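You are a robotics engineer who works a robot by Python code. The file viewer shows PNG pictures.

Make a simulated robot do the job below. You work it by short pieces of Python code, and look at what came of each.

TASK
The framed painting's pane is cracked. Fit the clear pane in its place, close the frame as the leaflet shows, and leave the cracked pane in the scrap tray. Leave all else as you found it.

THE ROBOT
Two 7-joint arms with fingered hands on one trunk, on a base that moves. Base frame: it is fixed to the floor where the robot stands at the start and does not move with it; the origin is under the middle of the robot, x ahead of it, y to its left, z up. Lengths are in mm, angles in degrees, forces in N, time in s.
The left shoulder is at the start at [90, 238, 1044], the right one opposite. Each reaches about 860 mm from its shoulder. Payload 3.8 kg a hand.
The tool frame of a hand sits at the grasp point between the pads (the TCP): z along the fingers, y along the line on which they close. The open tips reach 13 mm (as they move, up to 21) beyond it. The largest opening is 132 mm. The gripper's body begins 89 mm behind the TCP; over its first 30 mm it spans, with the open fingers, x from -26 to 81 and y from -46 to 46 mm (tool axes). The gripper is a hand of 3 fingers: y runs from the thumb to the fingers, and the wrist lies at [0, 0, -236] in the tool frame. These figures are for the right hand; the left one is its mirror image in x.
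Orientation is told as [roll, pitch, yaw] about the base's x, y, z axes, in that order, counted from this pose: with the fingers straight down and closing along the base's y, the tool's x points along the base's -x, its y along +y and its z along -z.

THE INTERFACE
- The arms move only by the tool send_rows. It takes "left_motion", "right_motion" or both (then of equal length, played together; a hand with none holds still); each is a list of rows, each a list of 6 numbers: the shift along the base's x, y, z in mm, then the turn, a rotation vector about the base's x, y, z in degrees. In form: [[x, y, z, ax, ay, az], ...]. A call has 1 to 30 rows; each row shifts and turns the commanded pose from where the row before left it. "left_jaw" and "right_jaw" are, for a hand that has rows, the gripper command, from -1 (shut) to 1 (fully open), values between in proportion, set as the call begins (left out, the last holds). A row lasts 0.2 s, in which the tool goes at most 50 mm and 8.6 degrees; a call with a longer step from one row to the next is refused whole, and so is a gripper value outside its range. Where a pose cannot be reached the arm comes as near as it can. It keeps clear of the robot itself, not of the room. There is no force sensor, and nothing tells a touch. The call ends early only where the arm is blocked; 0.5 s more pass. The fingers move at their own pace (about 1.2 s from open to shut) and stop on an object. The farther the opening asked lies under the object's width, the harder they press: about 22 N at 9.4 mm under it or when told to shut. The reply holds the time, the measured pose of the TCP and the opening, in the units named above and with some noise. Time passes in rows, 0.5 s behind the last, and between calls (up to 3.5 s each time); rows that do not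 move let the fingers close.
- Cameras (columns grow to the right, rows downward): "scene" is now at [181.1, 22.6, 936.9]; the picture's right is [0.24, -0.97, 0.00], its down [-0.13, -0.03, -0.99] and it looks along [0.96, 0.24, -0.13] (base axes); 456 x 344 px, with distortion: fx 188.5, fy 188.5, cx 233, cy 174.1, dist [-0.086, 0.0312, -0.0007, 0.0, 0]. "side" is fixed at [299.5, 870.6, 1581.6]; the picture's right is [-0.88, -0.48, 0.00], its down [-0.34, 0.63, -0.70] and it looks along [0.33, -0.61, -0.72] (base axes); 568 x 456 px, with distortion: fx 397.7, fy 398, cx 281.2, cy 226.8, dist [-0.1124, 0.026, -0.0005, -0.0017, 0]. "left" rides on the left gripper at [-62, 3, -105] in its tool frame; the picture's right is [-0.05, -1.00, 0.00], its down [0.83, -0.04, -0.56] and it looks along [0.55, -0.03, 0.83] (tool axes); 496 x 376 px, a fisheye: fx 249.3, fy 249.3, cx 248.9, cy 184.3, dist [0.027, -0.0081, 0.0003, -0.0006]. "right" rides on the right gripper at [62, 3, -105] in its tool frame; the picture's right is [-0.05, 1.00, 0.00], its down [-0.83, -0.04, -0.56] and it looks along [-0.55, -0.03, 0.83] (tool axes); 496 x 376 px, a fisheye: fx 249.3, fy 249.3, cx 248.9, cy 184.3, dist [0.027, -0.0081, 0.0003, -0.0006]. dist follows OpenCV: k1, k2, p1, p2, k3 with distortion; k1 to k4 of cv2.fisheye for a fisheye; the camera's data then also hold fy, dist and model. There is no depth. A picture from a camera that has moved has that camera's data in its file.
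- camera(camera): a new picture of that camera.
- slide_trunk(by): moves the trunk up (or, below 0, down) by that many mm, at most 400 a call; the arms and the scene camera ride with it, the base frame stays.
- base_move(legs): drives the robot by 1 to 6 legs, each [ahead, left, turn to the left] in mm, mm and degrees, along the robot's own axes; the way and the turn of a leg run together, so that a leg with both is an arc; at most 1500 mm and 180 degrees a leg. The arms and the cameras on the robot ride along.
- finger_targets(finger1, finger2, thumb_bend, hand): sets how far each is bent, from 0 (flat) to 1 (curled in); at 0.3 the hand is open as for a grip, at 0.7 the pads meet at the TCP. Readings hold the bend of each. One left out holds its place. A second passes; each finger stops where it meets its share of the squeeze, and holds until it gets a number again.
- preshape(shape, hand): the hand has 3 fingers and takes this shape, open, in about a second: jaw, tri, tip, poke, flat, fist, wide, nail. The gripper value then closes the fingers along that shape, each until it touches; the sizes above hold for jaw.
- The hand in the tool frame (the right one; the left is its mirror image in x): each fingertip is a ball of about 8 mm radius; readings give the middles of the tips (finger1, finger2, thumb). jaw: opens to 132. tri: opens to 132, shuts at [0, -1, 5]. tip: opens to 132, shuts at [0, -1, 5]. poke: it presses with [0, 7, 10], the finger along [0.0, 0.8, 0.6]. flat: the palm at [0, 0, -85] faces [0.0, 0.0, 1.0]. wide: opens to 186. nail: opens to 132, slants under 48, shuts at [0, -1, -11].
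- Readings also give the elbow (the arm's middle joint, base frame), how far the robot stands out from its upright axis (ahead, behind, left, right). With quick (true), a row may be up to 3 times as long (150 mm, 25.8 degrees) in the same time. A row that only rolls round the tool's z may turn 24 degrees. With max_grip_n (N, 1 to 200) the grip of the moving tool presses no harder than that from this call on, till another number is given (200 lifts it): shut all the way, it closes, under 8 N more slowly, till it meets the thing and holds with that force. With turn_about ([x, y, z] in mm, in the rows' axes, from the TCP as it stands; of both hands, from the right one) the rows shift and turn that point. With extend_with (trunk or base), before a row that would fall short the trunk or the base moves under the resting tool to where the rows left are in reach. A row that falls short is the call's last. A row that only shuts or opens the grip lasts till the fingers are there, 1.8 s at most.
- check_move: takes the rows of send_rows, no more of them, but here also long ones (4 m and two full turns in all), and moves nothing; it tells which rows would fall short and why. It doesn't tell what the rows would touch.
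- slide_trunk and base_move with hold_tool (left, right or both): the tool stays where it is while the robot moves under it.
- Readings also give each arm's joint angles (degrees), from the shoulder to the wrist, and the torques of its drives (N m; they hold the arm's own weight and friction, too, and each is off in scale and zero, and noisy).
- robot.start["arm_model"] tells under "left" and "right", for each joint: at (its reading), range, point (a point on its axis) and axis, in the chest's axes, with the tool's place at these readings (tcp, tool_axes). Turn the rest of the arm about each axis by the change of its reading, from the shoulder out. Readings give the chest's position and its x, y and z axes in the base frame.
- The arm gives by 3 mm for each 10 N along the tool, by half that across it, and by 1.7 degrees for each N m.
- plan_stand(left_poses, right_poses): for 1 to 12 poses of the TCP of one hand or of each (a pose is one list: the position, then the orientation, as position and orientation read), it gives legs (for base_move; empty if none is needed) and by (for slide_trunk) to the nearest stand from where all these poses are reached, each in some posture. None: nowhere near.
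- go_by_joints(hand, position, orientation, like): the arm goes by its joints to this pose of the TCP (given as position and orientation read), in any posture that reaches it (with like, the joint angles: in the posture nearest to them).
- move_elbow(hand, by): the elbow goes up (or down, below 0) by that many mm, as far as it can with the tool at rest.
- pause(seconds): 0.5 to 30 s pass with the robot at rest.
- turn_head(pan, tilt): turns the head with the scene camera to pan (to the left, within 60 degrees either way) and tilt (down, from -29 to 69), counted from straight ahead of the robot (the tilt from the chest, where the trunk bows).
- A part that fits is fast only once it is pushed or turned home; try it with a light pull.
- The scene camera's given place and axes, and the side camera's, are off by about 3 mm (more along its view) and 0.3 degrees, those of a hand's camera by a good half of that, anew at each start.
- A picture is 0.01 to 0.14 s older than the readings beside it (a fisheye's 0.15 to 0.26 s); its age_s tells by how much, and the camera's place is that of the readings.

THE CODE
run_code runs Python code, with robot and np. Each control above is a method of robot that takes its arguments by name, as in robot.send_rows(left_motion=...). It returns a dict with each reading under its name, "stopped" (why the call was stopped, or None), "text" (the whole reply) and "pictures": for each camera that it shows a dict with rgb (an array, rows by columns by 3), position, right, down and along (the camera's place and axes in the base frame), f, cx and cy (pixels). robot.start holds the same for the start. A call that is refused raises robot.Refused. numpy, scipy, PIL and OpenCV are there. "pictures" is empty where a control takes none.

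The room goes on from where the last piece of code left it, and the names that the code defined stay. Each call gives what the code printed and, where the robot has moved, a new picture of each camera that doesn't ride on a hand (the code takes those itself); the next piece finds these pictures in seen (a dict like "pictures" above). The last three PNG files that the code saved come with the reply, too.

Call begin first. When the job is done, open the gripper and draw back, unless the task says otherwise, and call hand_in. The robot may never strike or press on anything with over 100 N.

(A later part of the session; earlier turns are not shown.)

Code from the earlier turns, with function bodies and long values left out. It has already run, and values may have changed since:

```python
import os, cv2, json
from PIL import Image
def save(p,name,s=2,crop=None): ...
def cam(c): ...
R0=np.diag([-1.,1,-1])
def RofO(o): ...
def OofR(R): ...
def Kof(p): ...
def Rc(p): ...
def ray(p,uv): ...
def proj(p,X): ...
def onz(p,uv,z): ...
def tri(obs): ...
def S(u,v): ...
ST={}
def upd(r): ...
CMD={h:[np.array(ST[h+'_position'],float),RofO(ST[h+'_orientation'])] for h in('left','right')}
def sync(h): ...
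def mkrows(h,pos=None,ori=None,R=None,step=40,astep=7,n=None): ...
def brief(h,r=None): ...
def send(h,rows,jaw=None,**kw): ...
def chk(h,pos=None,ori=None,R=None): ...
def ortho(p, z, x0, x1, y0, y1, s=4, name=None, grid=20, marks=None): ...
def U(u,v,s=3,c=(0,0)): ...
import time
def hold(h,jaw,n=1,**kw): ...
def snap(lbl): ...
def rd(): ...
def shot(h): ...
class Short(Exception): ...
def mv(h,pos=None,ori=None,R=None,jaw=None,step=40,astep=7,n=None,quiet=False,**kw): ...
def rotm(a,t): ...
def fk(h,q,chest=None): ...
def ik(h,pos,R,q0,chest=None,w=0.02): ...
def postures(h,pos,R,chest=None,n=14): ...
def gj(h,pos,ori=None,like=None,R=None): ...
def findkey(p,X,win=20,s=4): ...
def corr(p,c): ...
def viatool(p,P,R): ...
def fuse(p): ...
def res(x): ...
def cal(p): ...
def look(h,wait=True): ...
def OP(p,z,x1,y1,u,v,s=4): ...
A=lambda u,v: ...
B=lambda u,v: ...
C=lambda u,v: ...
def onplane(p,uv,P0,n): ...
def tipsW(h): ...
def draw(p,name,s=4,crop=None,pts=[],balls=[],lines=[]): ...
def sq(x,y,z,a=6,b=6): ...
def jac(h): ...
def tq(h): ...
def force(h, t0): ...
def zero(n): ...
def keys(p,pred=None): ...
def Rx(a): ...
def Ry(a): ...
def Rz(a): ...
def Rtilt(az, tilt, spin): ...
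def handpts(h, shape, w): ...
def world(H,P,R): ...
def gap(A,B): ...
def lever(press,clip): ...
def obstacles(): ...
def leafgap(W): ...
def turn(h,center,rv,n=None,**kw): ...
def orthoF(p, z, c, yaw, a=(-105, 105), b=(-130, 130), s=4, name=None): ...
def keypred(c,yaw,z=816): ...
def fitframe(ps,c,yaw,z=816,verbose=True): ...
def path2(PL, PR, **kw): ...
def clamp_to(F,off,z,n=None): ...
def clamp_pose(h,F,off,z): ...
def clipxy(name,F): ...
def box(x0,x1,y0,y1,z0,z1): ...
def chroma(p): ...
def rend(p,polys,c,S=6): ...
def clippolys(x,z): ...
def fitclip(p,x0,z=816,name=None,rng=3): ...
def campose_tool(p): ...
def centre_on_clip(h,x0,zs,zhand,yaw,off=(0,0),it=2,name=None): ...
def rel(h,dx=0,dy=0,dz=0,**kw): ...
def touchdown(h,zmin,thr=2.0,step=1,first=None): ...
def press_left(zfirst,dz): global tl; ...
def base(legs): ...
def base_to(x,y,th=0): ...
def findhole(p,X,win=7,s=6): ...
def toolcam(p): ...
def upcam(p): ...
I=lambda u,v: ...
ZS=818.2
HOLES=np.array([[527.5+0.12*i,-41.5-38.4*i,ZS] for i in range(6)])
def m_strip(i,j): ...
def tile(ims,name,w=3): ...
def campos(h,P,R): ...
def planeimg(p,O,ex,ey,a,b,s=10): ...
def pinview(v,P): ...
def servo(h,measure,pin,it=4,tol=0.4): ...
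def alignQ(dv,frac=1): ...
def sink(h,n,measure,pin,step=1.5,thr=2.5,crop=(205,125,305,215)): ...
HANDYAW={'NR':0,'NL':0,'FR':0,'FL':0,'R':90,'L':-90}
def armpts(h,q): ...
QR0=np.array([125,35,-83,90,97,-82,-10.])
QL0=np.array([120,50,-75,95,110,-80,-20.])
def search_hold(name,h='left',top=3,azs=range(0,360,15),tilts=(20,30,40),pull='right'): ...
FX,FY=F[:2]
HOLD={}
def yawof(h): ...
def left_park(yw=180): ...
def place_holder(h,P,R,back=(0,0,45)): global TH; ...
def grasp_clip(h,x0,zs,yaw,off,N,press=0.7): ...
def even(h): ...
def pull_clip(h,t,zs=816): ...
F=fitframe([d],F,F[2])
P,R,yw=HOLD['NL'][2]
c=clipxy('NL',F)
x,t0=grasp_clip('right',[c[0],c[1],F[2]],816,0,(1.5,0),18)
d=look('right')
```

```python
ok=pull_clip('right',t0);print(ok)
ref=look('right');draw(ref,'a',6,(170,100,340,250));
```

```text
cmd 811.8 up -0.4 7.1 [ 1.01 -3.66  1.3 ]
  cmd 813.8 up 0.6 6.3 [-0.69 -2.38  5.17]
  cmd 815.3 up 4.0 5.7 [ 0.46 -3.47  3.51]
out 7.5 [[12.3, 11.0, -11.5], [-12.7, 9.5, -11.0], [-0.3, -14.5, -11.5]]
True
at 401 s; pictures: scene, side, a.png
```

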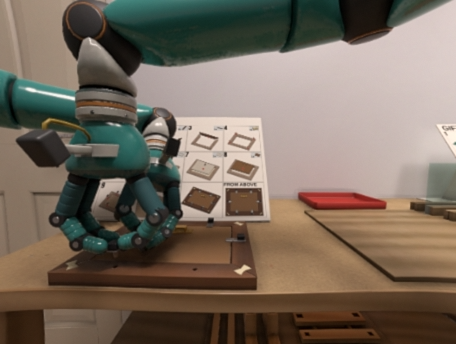

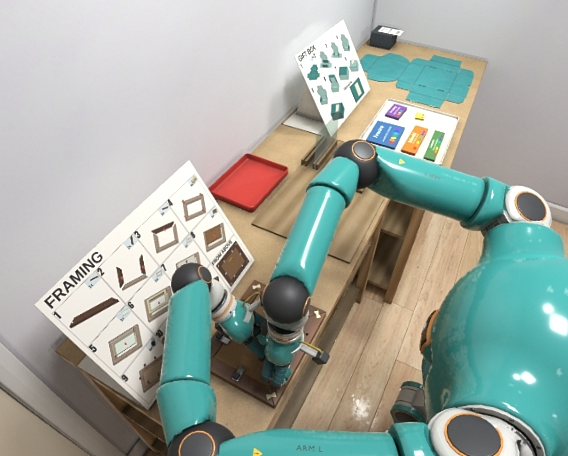

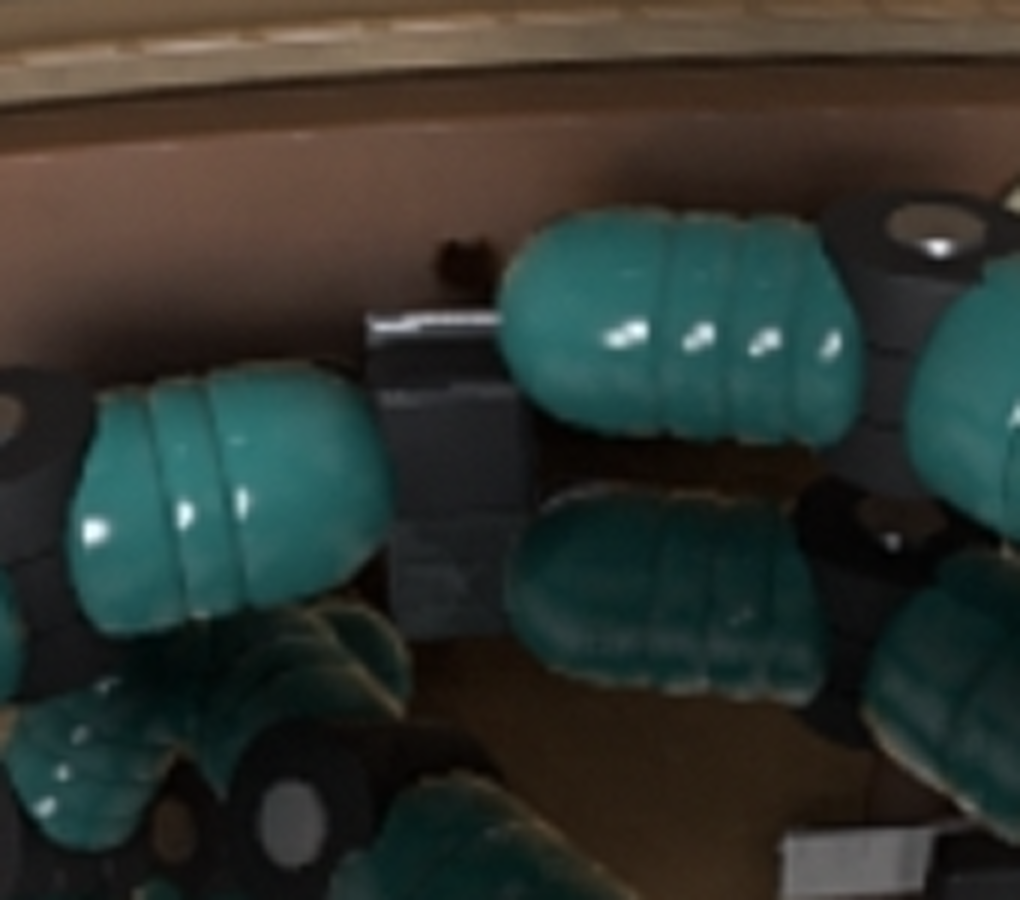

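```python
def inhand(d,x0=(-1.5,0,0),z=3.0,name=False):
    x,e,im=fitclip(upcam(d),x0,z,name=name,rng=1.5);print('  in hand',x,'fit %.3f'%e);return x,im
x,im=inhand(ref,name='b')
def to_strip(i,yaw=-95):
    mv('right',[480,150,910],[0,0,(yaw+yawof('right'))/2 if abs(yawof('right')-yaw)<200 else -140],quiet=True,astep=8)
    mv('right',HOLES[i]+[0,0,50],[0,0,yaw],quiet=True,astep=8)
    mv('right',HOLES[i]+[0,0,18],quiet=True,step=12)
mv('right',[415,565,870],quiet=True);mv('right',[410,450,900],quiet=True)
to_strip(4)
d=look('right');x,im=inhand(d,name='c');print(ST['right_fingertips'])
tile([draw(ref,None,6,(205,135,285,215)),draw(d,None,6,(205,135,285,215))],'a',2)
for j in(3,4):print(findhole(d,HOLES[j]))
```

```text
in hand [-1.75 -1.49 -1.08] fit 0.025
  in hand [-0.63 -0.26  8.12] fit 0.066
[[12.1, 10.8, -10.1], [-13.0, 6.9, -11.5], [-0.2, -11.9, -12.0]]
(array([ 526.44, -156.7 ,  818.2 ]), np.float64(6.285363446287062))
(array([ 526.22, -194.51,  818.2 ]), np.float64(4.790999850799879))
at 409 s; pictures: scene, side, b.png, c.png, a.png
```

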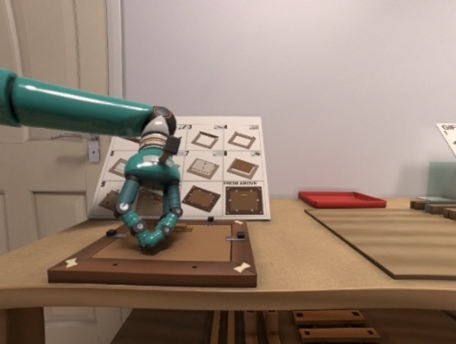

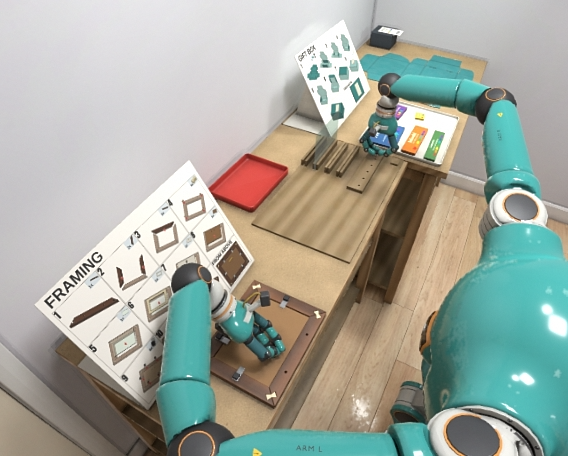

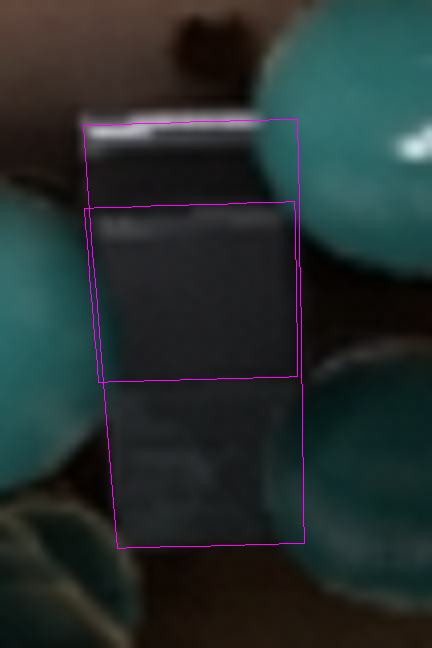

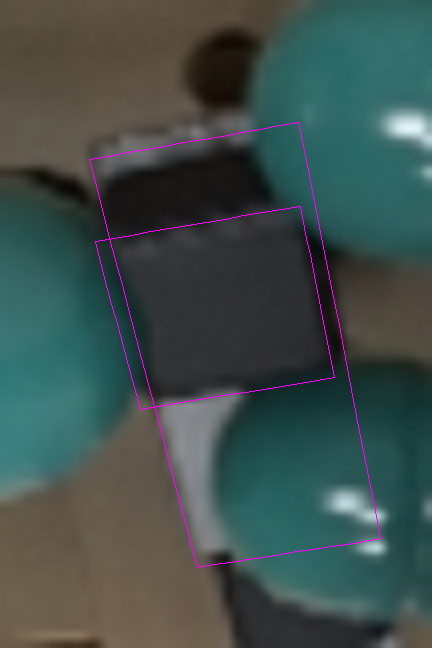

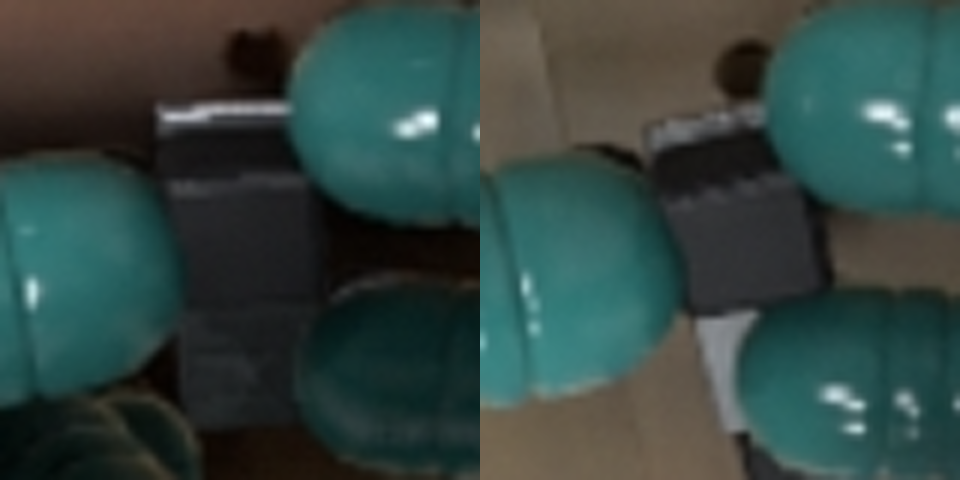

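```python
def lean_to(h,pin,Rh):
    p0,Ra=CMD[h];tip=p0+Ra@R0@pin
    mv(h,tip-Rh@R0@pin,R=Rh,quiet=True,astep=3)
pin=np.array([-1.3,-1.5,-6.8]);Rh=Rz(-100)@alignQ([-.097,-.173,-1],0.35)@R0
lean_to('right',pin,Rh)
tgt=HOLES[4]-Rh@R0@pin
mv('right',tgt+[0,0,2.0],step=5)
d,dl=servo('right',m_strip(4,3),pin)
sink('right',7,m_strip(4,3),pin);
```

```text
right pos [527.8, -194.9, 827.2] ori [3.3, -1.9, -100.2] w 4.0 err [-0.19  1.14  0.08] stop None
  delta [0.47 0.55] tip z 821.5
  delta [-0.18 -0.45] tip z 822.0
  delta [ 0.27 -0.1 ] tip z 821.4
  cmd 825.6 tipz 820.5 f [-0.91  0.2   0.1 ] w 4.5 dl [ 0.35  0.09 -2.26]
  cmd 824.1 tipz 817.8 f [-0.29  0.15 -0.32] w 4.5 dl [0.32 0.63 0.45]
  cmd 822.6 tipz 817.3 f [-0.82 -0.24 -0.4 ] w 4.5 dl [-0.14  0.07  0.93]
  cmd 821.1 tipz 816.4 f [ 0.58 -0.67 -0.83] w 3.2 dl [ 0.49 -0.02  1.84]
  cmd 819.6 tipz 814.3 f [-1.03 -0.13  0.13] w 3.3 dl [0.07 0.3  3.93]
  cmd 818.1 tipz 811.9 f [-0.06  0.14 -0.68] w 3.3 dl [-0.31 -0.25  6.29]
  cmd 816.6 tipz 811.0 f [-1.58  0.33  0.35] w 3.3 dl [-0.03 -0.14  7.2 ]
at 417 s; pictures: scene, side, a.png
```

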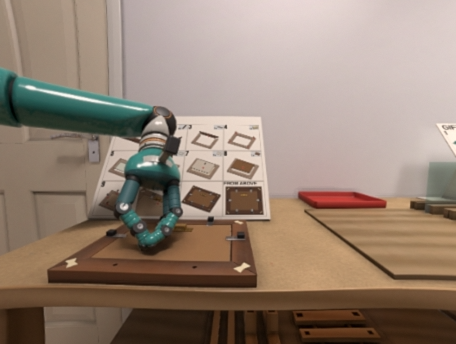

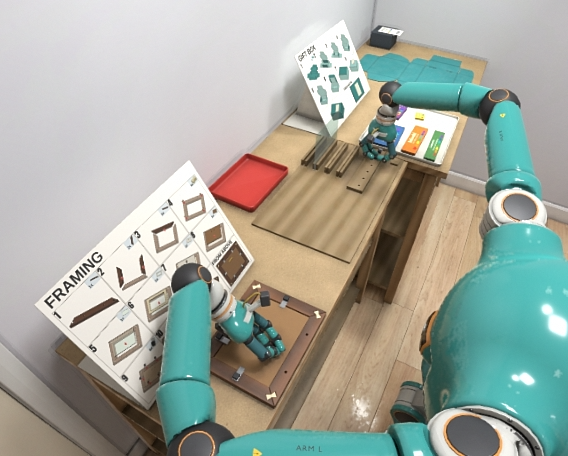

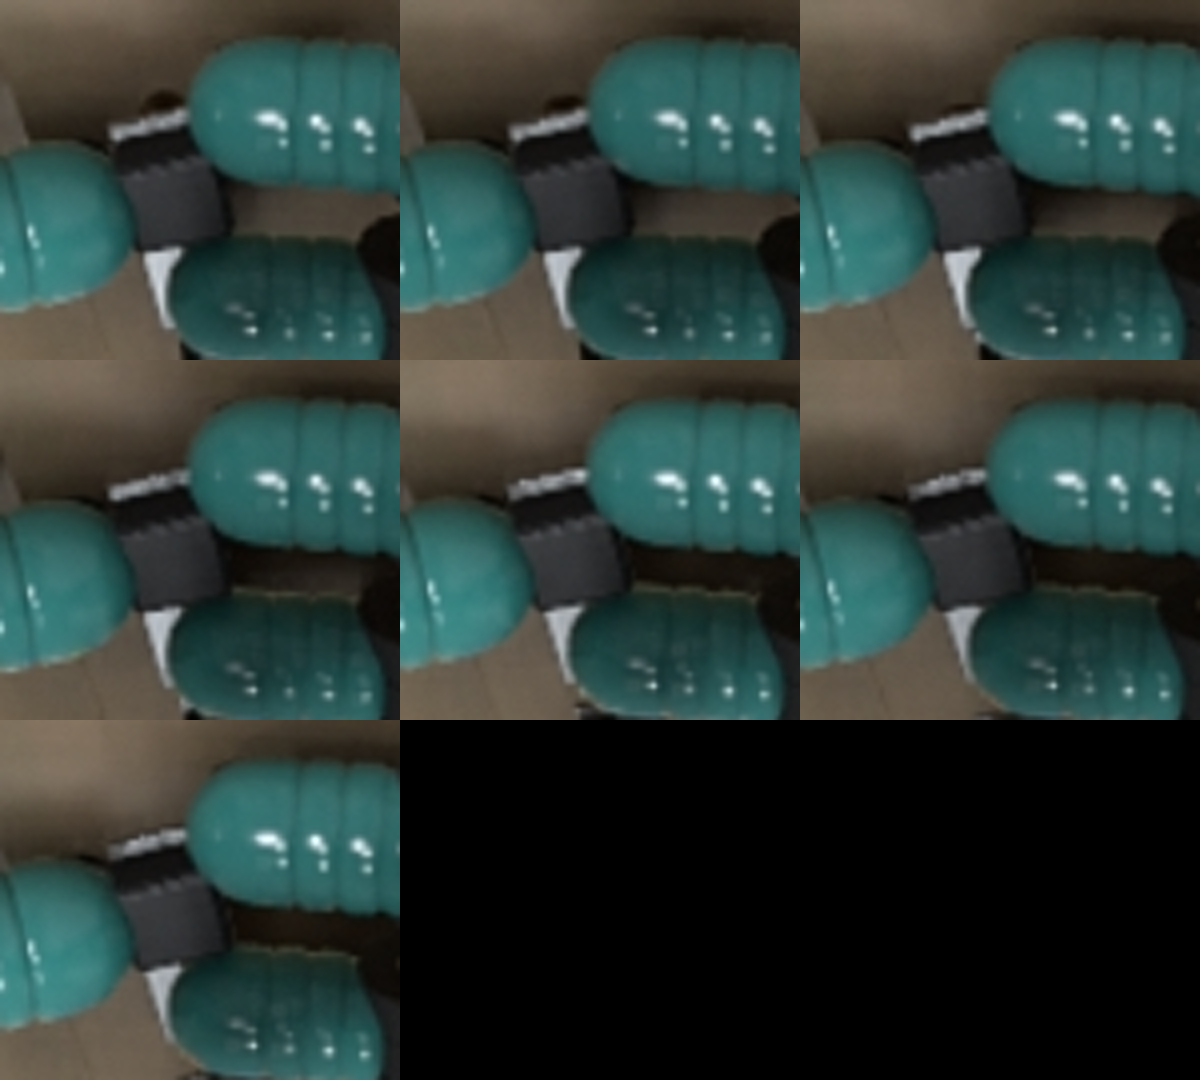

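```python
PARK={}
def release_strip(i):
    hold('right',-0.6,4);rel('right',dz=14,step=5)
    d=look('right');x,e,im=fitclip(d,[HOLES[i][0],HOLES[i][1],-87],ZS);print('parked',i,x,e);PARK[i]=x
    rel('right',dz=50);hold('right',-0.62,1)
    return draw(d,None,3,(150,60,350,240))
PARK[5]=np.array([526.5,-234,-86.4])
i0=release_strip(4)
rel('left',dz=25,step=8);rel('left',dz=40)
mv('left',[520,560,930],[0,0,140],quiet=True,astep=8)
P,R,yw=HOLD['R'][2];place_holder('left',P+[0,3,0],R)
c=clipxy('R',F)
mv('right',[480,150,910],[0,0,0],quiet=True,astep=8)
mv('right',[c[0],330,880],[0,0,90],quiet=True,astep=8)
mv('right',[c[0],385,845],quiet=True);mv('right',[c[0],c[1],835],quiet=True,step=12)
x,t0=grasp_clip('right',[c[0],c[1],90],816,90,(1.5,0),18)
d=look('right');tile([i0,draw(d,None,3,(150,60,350,240))],'a',2)
ok=even('right') and pull_clip('right',t0);print(ok)
ref=look('right');draw(ref,'b',5,(170,100,340,250));
```

```text
parked 4 [ 527.45 -196.29  -84.79] 0.05489398082231645
holder [534.7, 454.5, 832.5] [ 2.85 -1.34 -9.98] -6.0
  clip [531.63 416.3   90.69] fit 0.085 delta [2.46 3.  ] z 822.0
  clip [529.69 416.16  90.71] fit 0.132 delta [-0.82 -1.12] z 822.1
  clip [529.93 416.2   91.15] fit 0.150 delta [-0.28 -0.29] z 822.5
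  z 815.5 read 816.2 f 0.7
  z 814.5 read 815.7 f 0.6
  z 813.5 read 815.5 f 0.9
  z 812.5 read 815.7 f 0.7
  z 811.5 read 813.9 f 2.9
  z 810.5 read 813.7 f 1.2
grip 8.2 [[11.7, 11.0, -11.3], [-11.6, 11.0, -10.5], [0.5, -12.9, -13.7]]
  cmd 811.8 up -0.7 6.9 [ 1.06 -2.19  4.61]
  cmd 813.8 up 0.9 6.1 [ 2.48 -0.89  5.12]
  cmd 815.3 up 4.0 6.1 [ 1.56 -2.2   4.29]
out 4.8 [[11.6, 10.1, -9.9], [-12.0, 7.7, -12.2], [-0.4, -12.7, -11.8]]
True
at 455 s; pictures: scene, side, a.png, b.png
```

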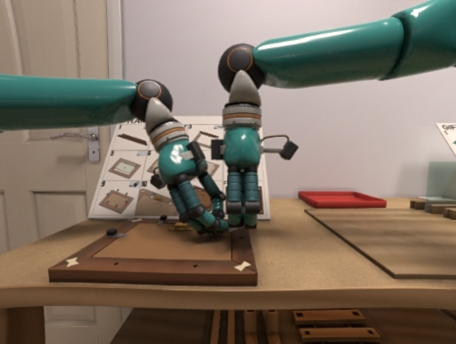

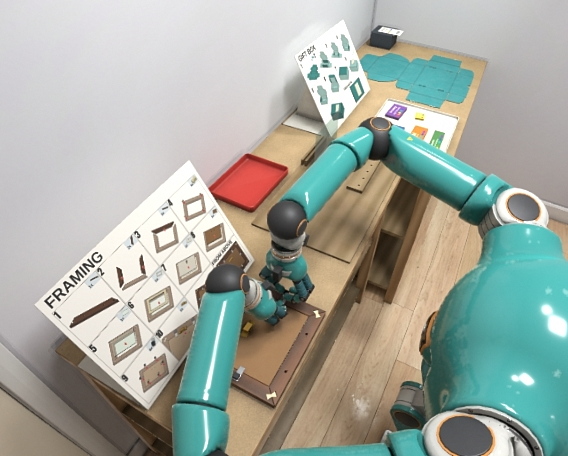

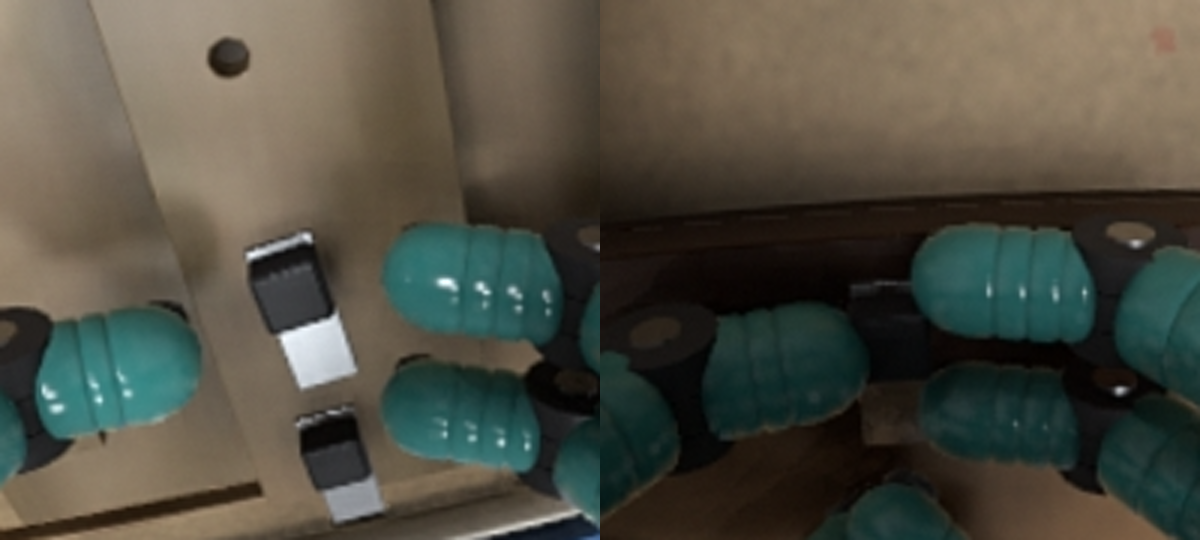

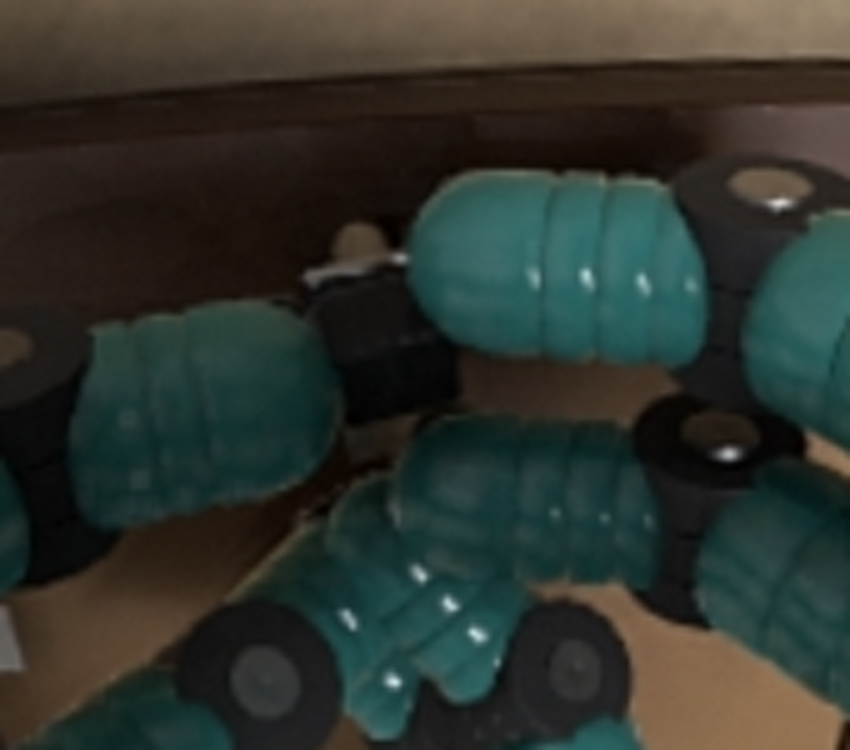

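```python
mv('right',[528,385,850],quiet=True,step=15);mv('right',[490,320,930],[0,0,45],quiet=True)
rel('left',dz=25,step=8);rel('left',dz=40)
def left_viewer():
    mv('left',[470,590,930],[0,0,170],astep=8,quiet=True)
    if ST['left_shape']!='wide': upd(robot.preshape(shape='wide',hand='left'))
    mv('left',[470,560,930],[0,0,260],astep=8,quiet=True)
    mv('left',[470,480,900],R=Rtilt(90,85,270),quiet=True)
def view_clip(yaws=(0,-90)):
    mv('right',[473,380,975],[0,0,yaws[0]],quiet=True,astep=8)
    mv('right',[473,498,967],quiet=True,step=30);out=[];ims=[]
    for y in yaws:
        if abs(y-yawof('right'))>1: mv('right',ori=[0,0,y],astep=8,quiet=True)
        v=look('left');r_=look('right',False);P,R=campose_tool(r_);out.append((v,r_))
        dv=P-v['position'];dv[2]=0;dv/=np.linalg.norm(dv);ex=np.cross(dv,[0,0,1.])
        im,us,vs=planeimg(v,P,ex,[0,0,1],(-15,15),(-12,6),20);im=im.copy()
        for a in range(-10,11,5): cv2.line(im,((a+15)*20,0),((a+15)*20,360),(255,0,255) if a==0 else (0,255,255),1)
        for b in(-10,-5,0,5): cv2.line(im,(0,(6-b)*20),(600,(6-b)*20),(255,0,255) if b==0 else (0,255,255),1)
        ims.append(im);print('yaw',y,'right of picture in tool-up',(R@R0).T@ex)
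    tile(ims,'b',2);return out
left_viewer()
vv=view_clip((0,-90));print(ST['right_fingertips'])
draw(vv[-1][1],'a',5,(170,100,340,250));
```

```text
yaw 0 right of picture in tool-up [-1.   -0.   -0.01]
yaw -90 right of picture in tool-up [ 0.02 -1.   -0.  ]
[[11.6, 10.1, -9.9], [-12.0, 7.2, -12.6], [-0.4, -12.7, -11.8]]
at 477 s; pictures: scene, side, b.png, a.png
```

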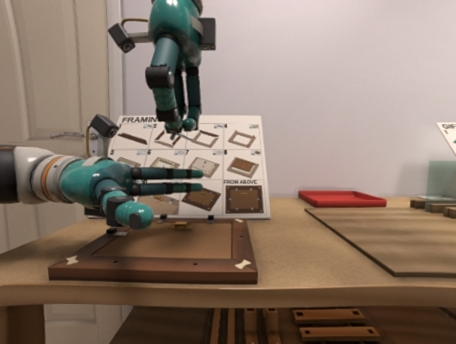

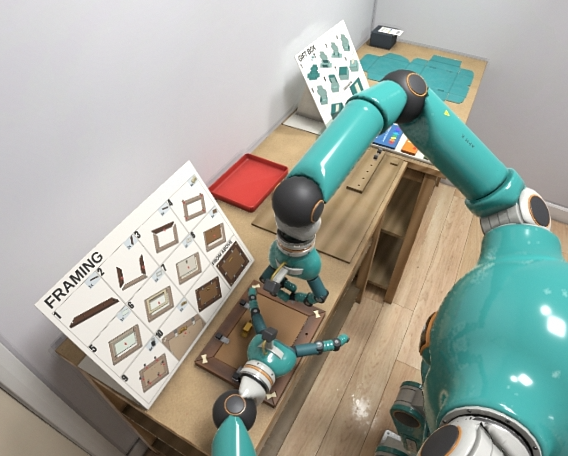

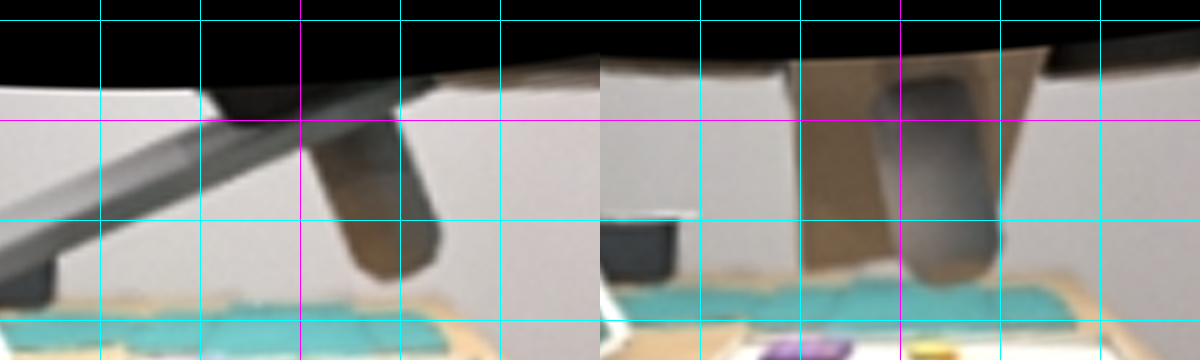

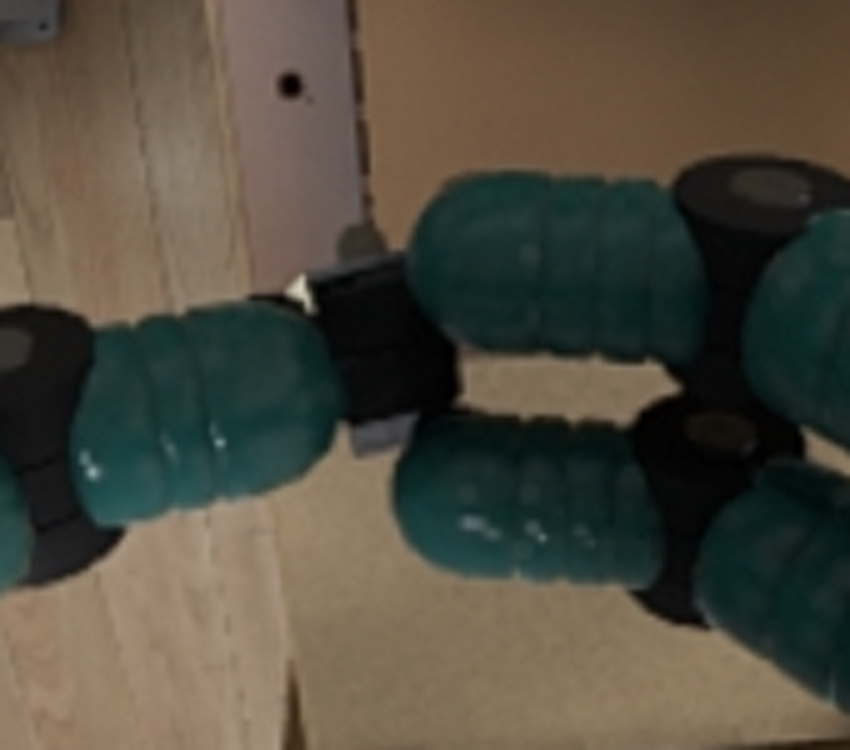

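```python
uc=upcam(vv[-1][1]);print(onz(uc,[U(360,248,5,(170,100))],-6.5),onz(uc,[U(360,248,5,(170,100))],-7.5))
mv('right',[473,380,975],quiet=True)
pin=np.array([-5.9,-2.7,-7.6]);Rh=Rz(-100)@alignQ([-.40,-.18,-1],0.8)@R0
mv('right',[480,150,930],quiet=True)
tgt=HOLES[3]-Rh@R0@pin
mv('right',tgt+[0,0,50],R=Rh,quiet=True);mv('right',tgt+[0,0,10],quiet=True,step=12);mv('right',tgt+[0,0,2.0],step=4)
d,dl=servo('right',m_strip(3,2),pin)
draw(d,'b',5,(170,40,340,250),pts=[m_strip(3,2)(d)]);print(ST['right_fingertips'])
```

```text
[[-5.15 -3.07 -6.5 ]] [[-4.66 -3.13 -7.5 ]]
right pos [528.7, -161.0, 832.2] ori [7.7, -16.6, -101.0] w 4.3 err [ 0.64 -0.97  2.74] stop None
  delta [-0.63  0.32] tip z 823.3
  delta [ 0.54 -0.1 ] tip z 822.1
  delta [-0.56 -0.22] tip z 822.2
  delta [ 0.47 -0.18] tip z 822.1
  delta [-0.59 -0.4 ] tip z 822.6
[[11.6, 10.1, -9.9], [-12.0, 7.2, -12.6], [-0.4, -12.7, -11.8]]
at 489 s; pictures: scene, side, b.png
```

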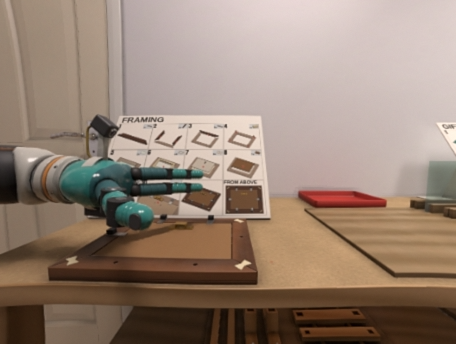

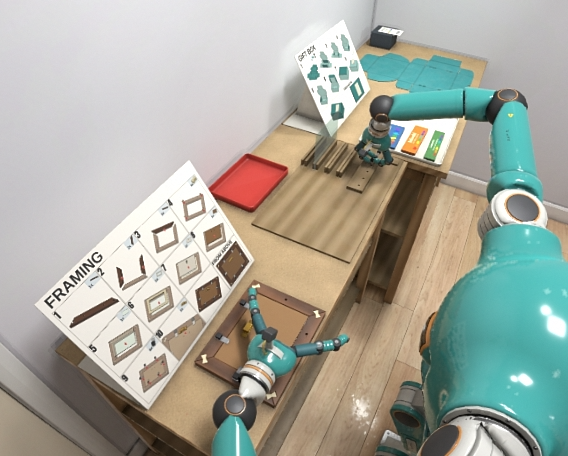

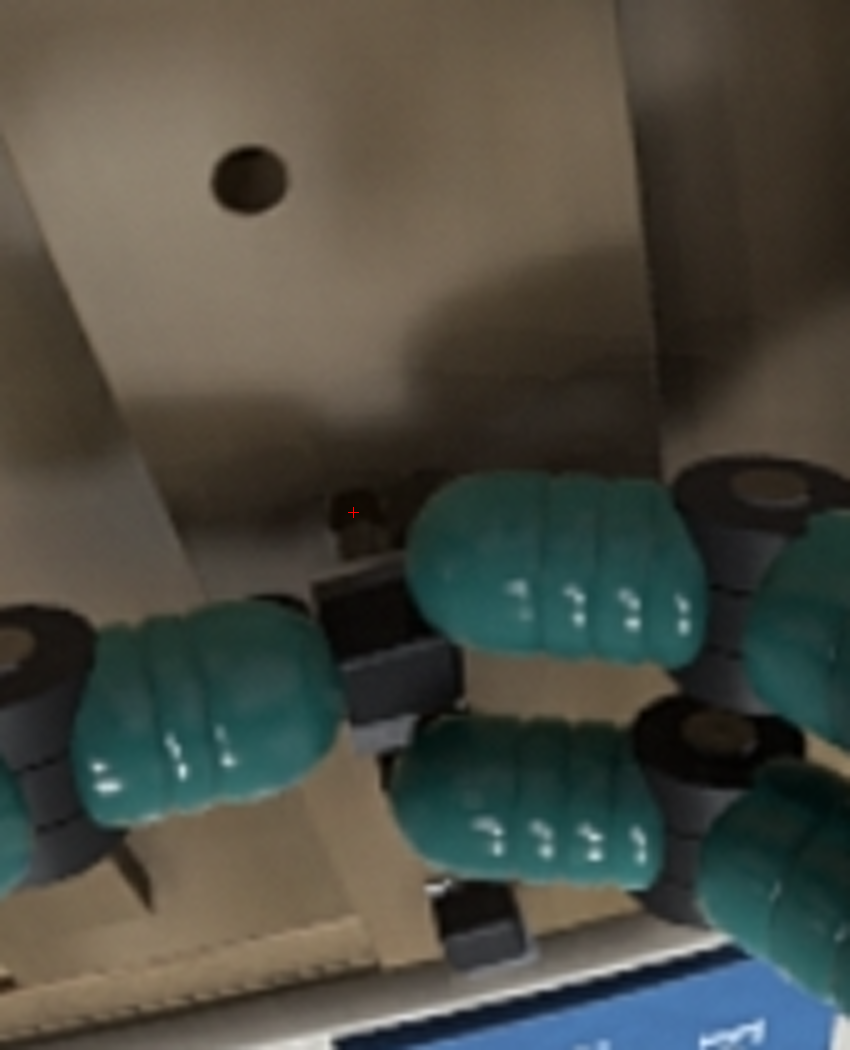

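```python
pin=np.array([-5.3,-2.9,-7.6]);rel('right',dx=-0.25,dy=0.1)
sink('right',7,m_strip(3,2),pin);
```

```text
cmd 828.0 tipz 821.6 f [ 1.22 -0.65 -2.06] w 4.3 dl [-0.27  0.24 -3.37]
  cmd 826.5 tipz 819.3 f [ 0.66 -0.31 -1.13] w 4.3 dl [-0.23  0.72 -1.12]
  cmd 825.0 tipz 818.4 f [-1.35 -0.23 -0.21] w 4.3 dl [-0.27  0.49 -0.19]
  cmd 823.5 tipz 816.4 f [-0.01 -0.54 -1.55] w 4.3 dl [0.48 0.69 1.82]
  cmd 822.0 tipz 815.4 f [ 0.36 -0.63 -1.7 ] w 4.3 dl [0.44 0.46 2.85]
  cmd 820.5 tipz 814.0 f [ 0.11 -0.38 -1.87] w 4.3 dl [0.37 0.09 4.21]
  cmd 819.0 tipz 813.5 f [ 0.96 -2.73 -2.69] w 4.3 dl [ 0.2  -0.3   4.69]
at 492 s; pictures: scene, side, a.png
```

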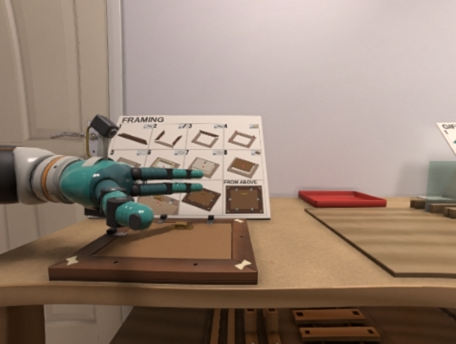

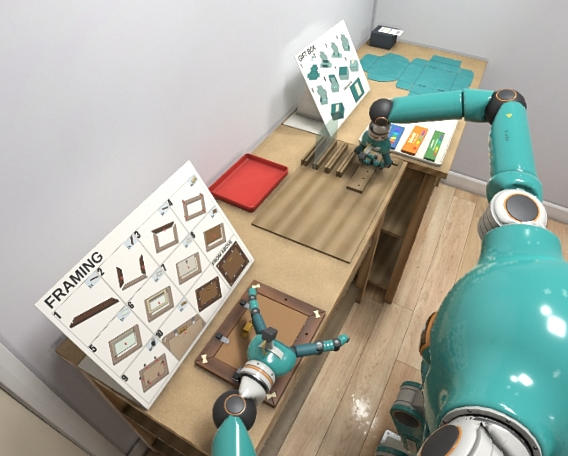

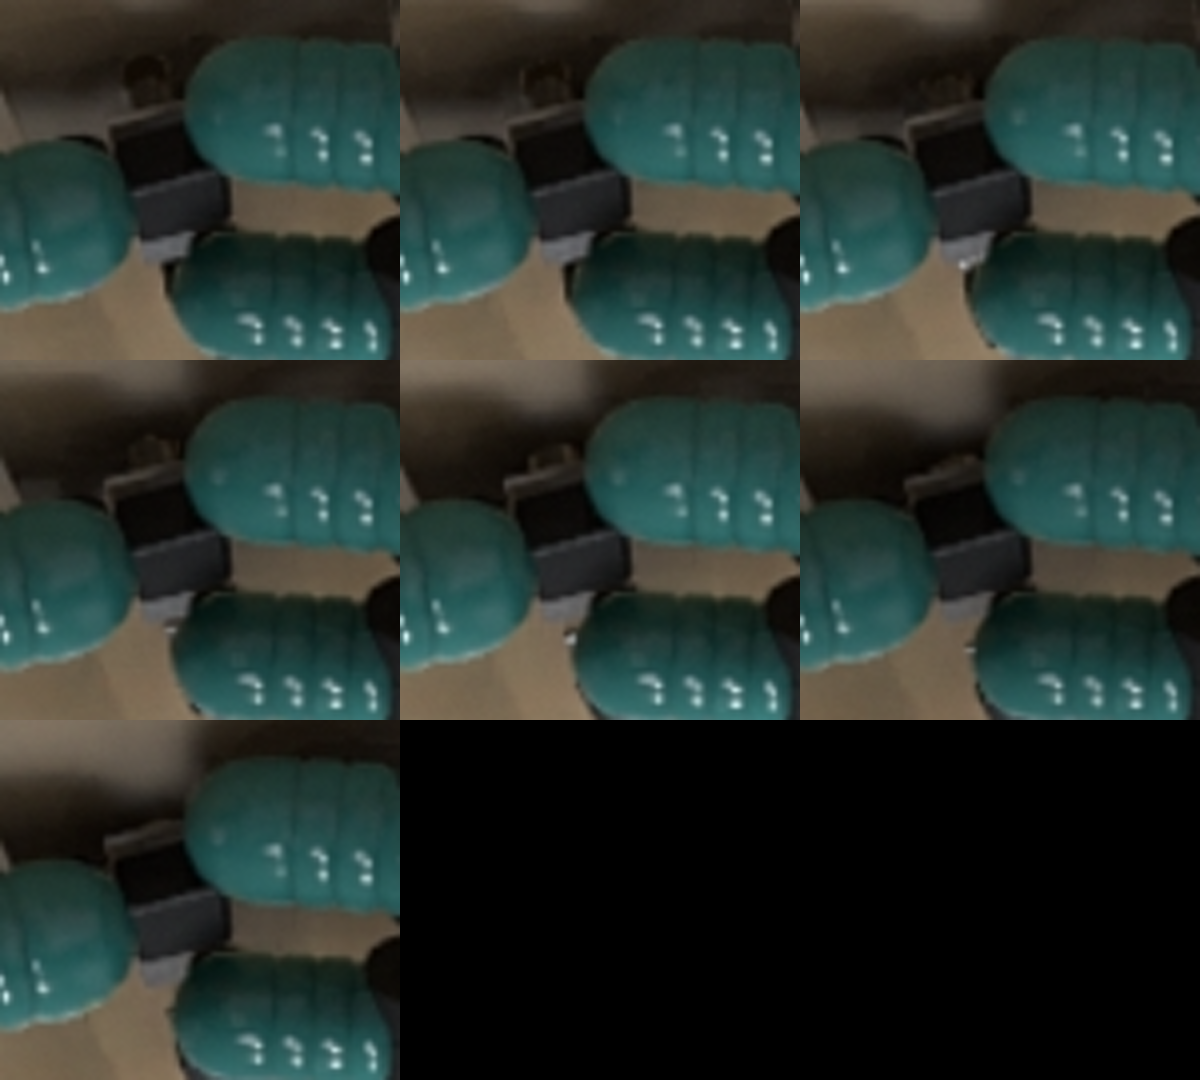

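```python
i0=release_strip(3);Image.fromarray(i0).save('a.png')
HANDYAW['FR']=HANDYAW['FL']=-180
import inspect
_hp=handpts
def handpts(h,shape,w):
    H=_hp(h,shape,w)
    if shape=='nail':
        sg=-1 if h=='right' else 1
        H=np.vstack([H,[[sg*20,0,-4,9],[sg*20,0,-18,9]]])
    return H
for nm in('FR','FL'): HOLD[nm]=search_hold(nm,tilts=(20,30,40,47),top=5)
for nm in('FR','FL'):
    P=np.r_[clipxy(nm,F),812.5];R=RofO([0,0,180]);q,e,m=ik('right',P,R,QR0+[0,0,0,0,0,0,165]);print(q,e,m,leafgap(world(handpts('right','nail',26),P,R)))
```

```text
parked 3 [ 526.64 -161.15  -91.82] 0.16986258712286123
FR lever 1.52 165 20 160 [558.9  449.71 832.85] gap 8.6 26.6 [120.  50. -83. 115.  75. -77. -15.] m 29
FR lever 1.52 150 20 160 [559.18 460.28 832.62] gap 8.1 32.3 [116.  54. -79. 117.  76. -74. -19.] m 27
FR lever 1.40 150 30 80 [556.33 450.79 831.32] gap 8.5 68.3 [113.  56. -80. 125.  61. -71. -90.] m 19
FR lever 1.52 165 20 180 [559.   453.92 832.49] gap 9.4 27.9 [120.  50. -83. 116.  75. -77.   5.] m 28
FR lever 1.40 135 30 60 [552.79 452.15 830.85] gap 10.0 67.2 [ 110.   60.  -78.  124.   67.  -63. -115.] m 20
FL lever 1.39 210 30 100 [556.33 591.81 831.32] gap 8.5 28.1 [126.  61. -96. 127.  68. -88. -74.] m 17
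FL lever 1.39 195 30 100 [556.38 592.71 829.85] gap 11.4 52.4 [120.  67. -90. 132.  62. -84. -74.] m 12
FL lever 1.39 210 30 120 [552.63 571.31 829.33] gap 8.3 20.0 [127.  57. -97. 126.  70. -88. -51.] m 18
FL lever 1.52 180 30 180 [557.19 553.3  834.33] gap 8.3 50.7 [117.  65. -86. 132.  61. -81.   8.] m 12
FL lever 1.52 135 30 140 [556.89 568.   834.22] gap 8.3 72.4 [ 90.  79. -58. 129.  74. -63. -55.] m 15
[124.61  30.99 -89.01  74.53 100.9  -80.04 159.23] 0.005665828909187563 12.767722143256321 15.787393056104477
[125.29  12.07 -84.7   51.26  99.11 -84.4  155.58] 0.0050044191566828156 16.418686842286547 16.055791277639585
at 497 s; pictures: scene, side, a.png
```

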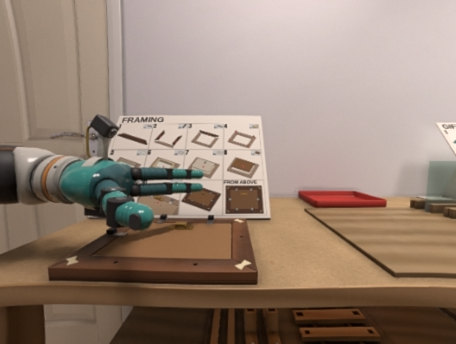

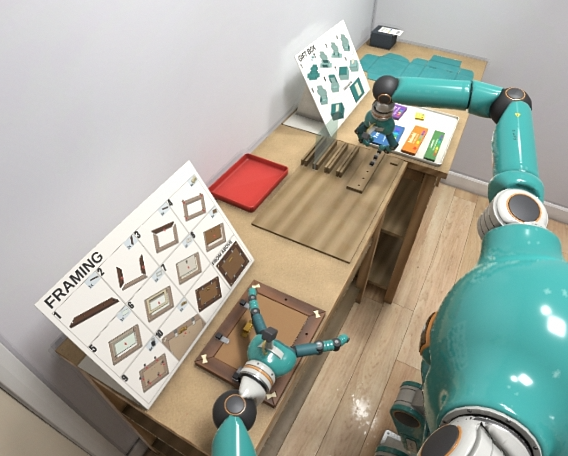

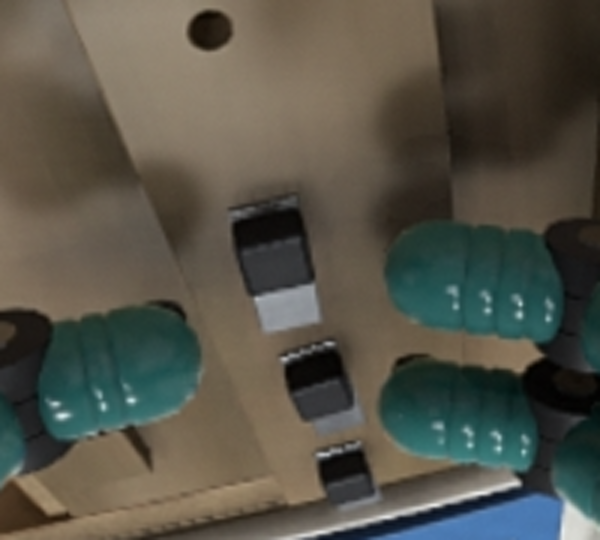

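```python
mv('right',HOLES[3]+[0,0,45],[0,0,-90],jaw=-1,quiet=True);hold('right',-1,3)
th=np.array(ST['right_fingertips'][2]);print(th)
P=HOLES[3]-RofO([0,0,-90])@np.r_[th[:2],0]+[0,-1,0]
mv('right',[P[0],P[1],834],quiet=True,step=8)
touchdown('right',820,thr=3.5,step=1.5)
rel('right',dz=15,step=8);hold('right',-0.62,3)
mv('right',HOLES[3]+[0,0,14],quiet=True)
d=look('right');x,e,im=fitclip(d,[HOLES[3][0],HOLES[3][1],-90],ZS);print(x,e);PARK[3]=x
draw(d,'a',4,(150,60,350,240));rel('right',dz=60);
```

```text
[ -0.1  -7.4 -12. ]
  z 832.5 read 834.0 f -2.2
  z 831.0 read 833.6 f -2.1
  z 829.5 read 832.3 f -1.9
  z 828.0 read 831.0 f -1.6
  z 826.5 read 829.1 f -2.0
  z 825.0 read 826.3 f -1.4
  z 823.5 read 827.3 f -2.4
  z 822.0 read 826.8 f -5.2
[ 526.21 -158.8   -92.27] 0.02601386030349848
at 508 s; pictures: scene, side, a.png
```

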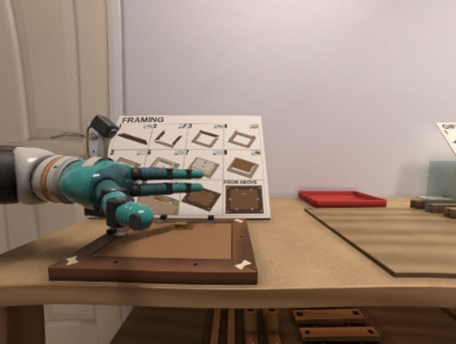

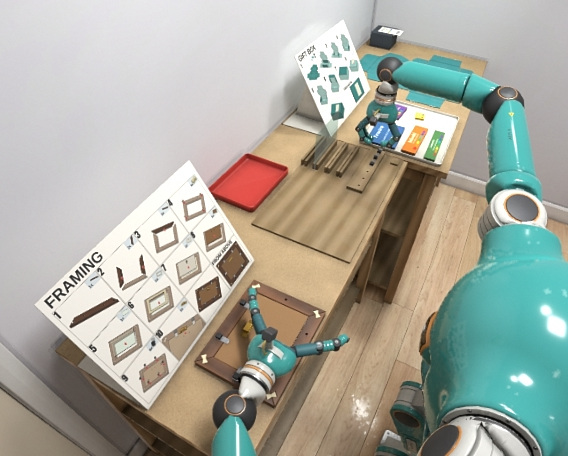

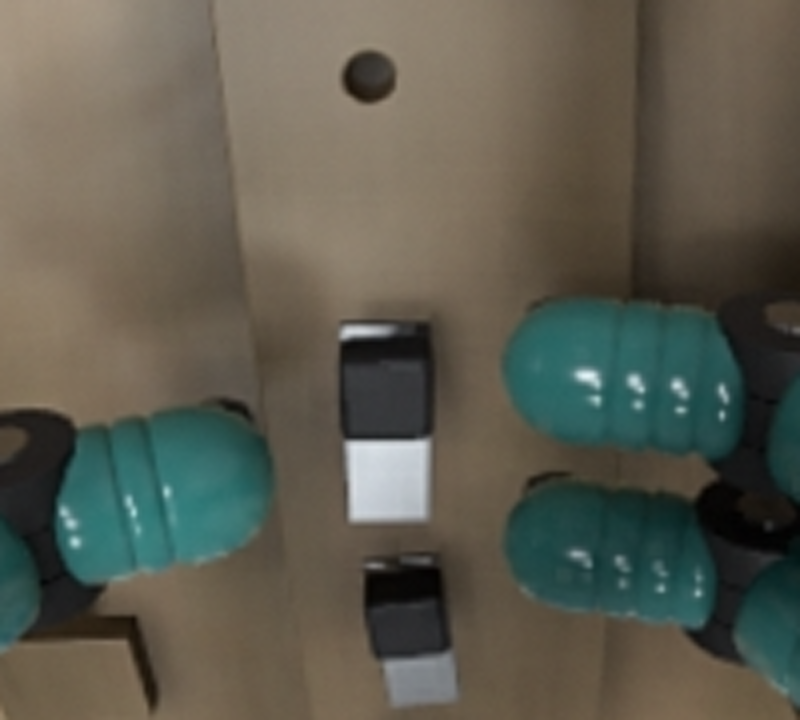

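```python
CMD['right'][0]=CMD['right'][0]+[0,0,2.3]
mv('left',[470,560,930],[0,0,260],astep=8,quiet=True)
upd(robot.preshape(shape='jaw',hand='left'));hold('left',-1,7)
mv('left',[470,640,940],[0,0,170],quiet=True,astep=8)
mv('right',[500,200,930],[0,0,-130],quiet=True,astep=8)
c=clipxy('FR',F)
mv('right',[570,c[1],900],[0,0,-179.9],quiet=True,astep=8)
mv('right',[c[0],c[1],850],quiet=True,step=20);mv('right',[c[0],c[1],830],step=10)
print(ST['right_joint angles'])
P,R,yw=HOLD['FR'][1];place_holder('left',P+[-3,0,0],R,back=(-35,10,40))
x,t0=grasp_clip('right',[c[0],c[1],180],816,-179.9,(1.5,0),18)
d=look('right');draw(d,'a',4,(150,60,350,240))
ok=even('right') and pull_clip('right',t0);print(ok)
ref=look('right');draw(ref,'b',5,(170,100,340,250));
```

```text
right pos [608.0, 472.0, 829.4] ori [-0.2, 0.3, 180.0] w 24.4 err [-0.11 -0.5  -0.6 ] stop None
[130.8, 31.5, -95.6, 74.4, 108.1, -76.7, 157.6]
holder [555.7, 457.1, 831.1] [  1.13  -0.14 -10.91] -4.0
  clip [609.51 472.74 178.85] fit 0.205 delta [0.62 1.12] z 820.9
  clip [607.77 472.78 178.4 ] fit 0.227 delta [-0.95  0.27] z 820.6
  clip [608.52 473.18 178.17] fit 0.208 delta [-0.36  0.32] z 821.3
  z 815.5 read 814.4 f 0.0
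  z 814.5 read 814.1 f -1.9
  z 813.5 read 813.6 f -2.2
grip 7.9 [[13.1, 11.9, -12.0], [-12.7, 10.5, -10.5], [-0.4, -13.3, -13.2]]
  cmd 814.8 up 0.1 7.5 [-1.82 -0.82  0.15]
  cmd 816.8 up -0.6 7.3 [0.64 1.45 2.38]
  cmd 818.3 up 4.9 6.5 [-0.06  0.65  0.33]
out 6.8 [[12.0, 10.5, -10.8], [-12.4, 10.4, -11.2], [0.0, -13.5, -11.6]]
True
at 544 s; pictures: scene, side, a.png, b.png
```

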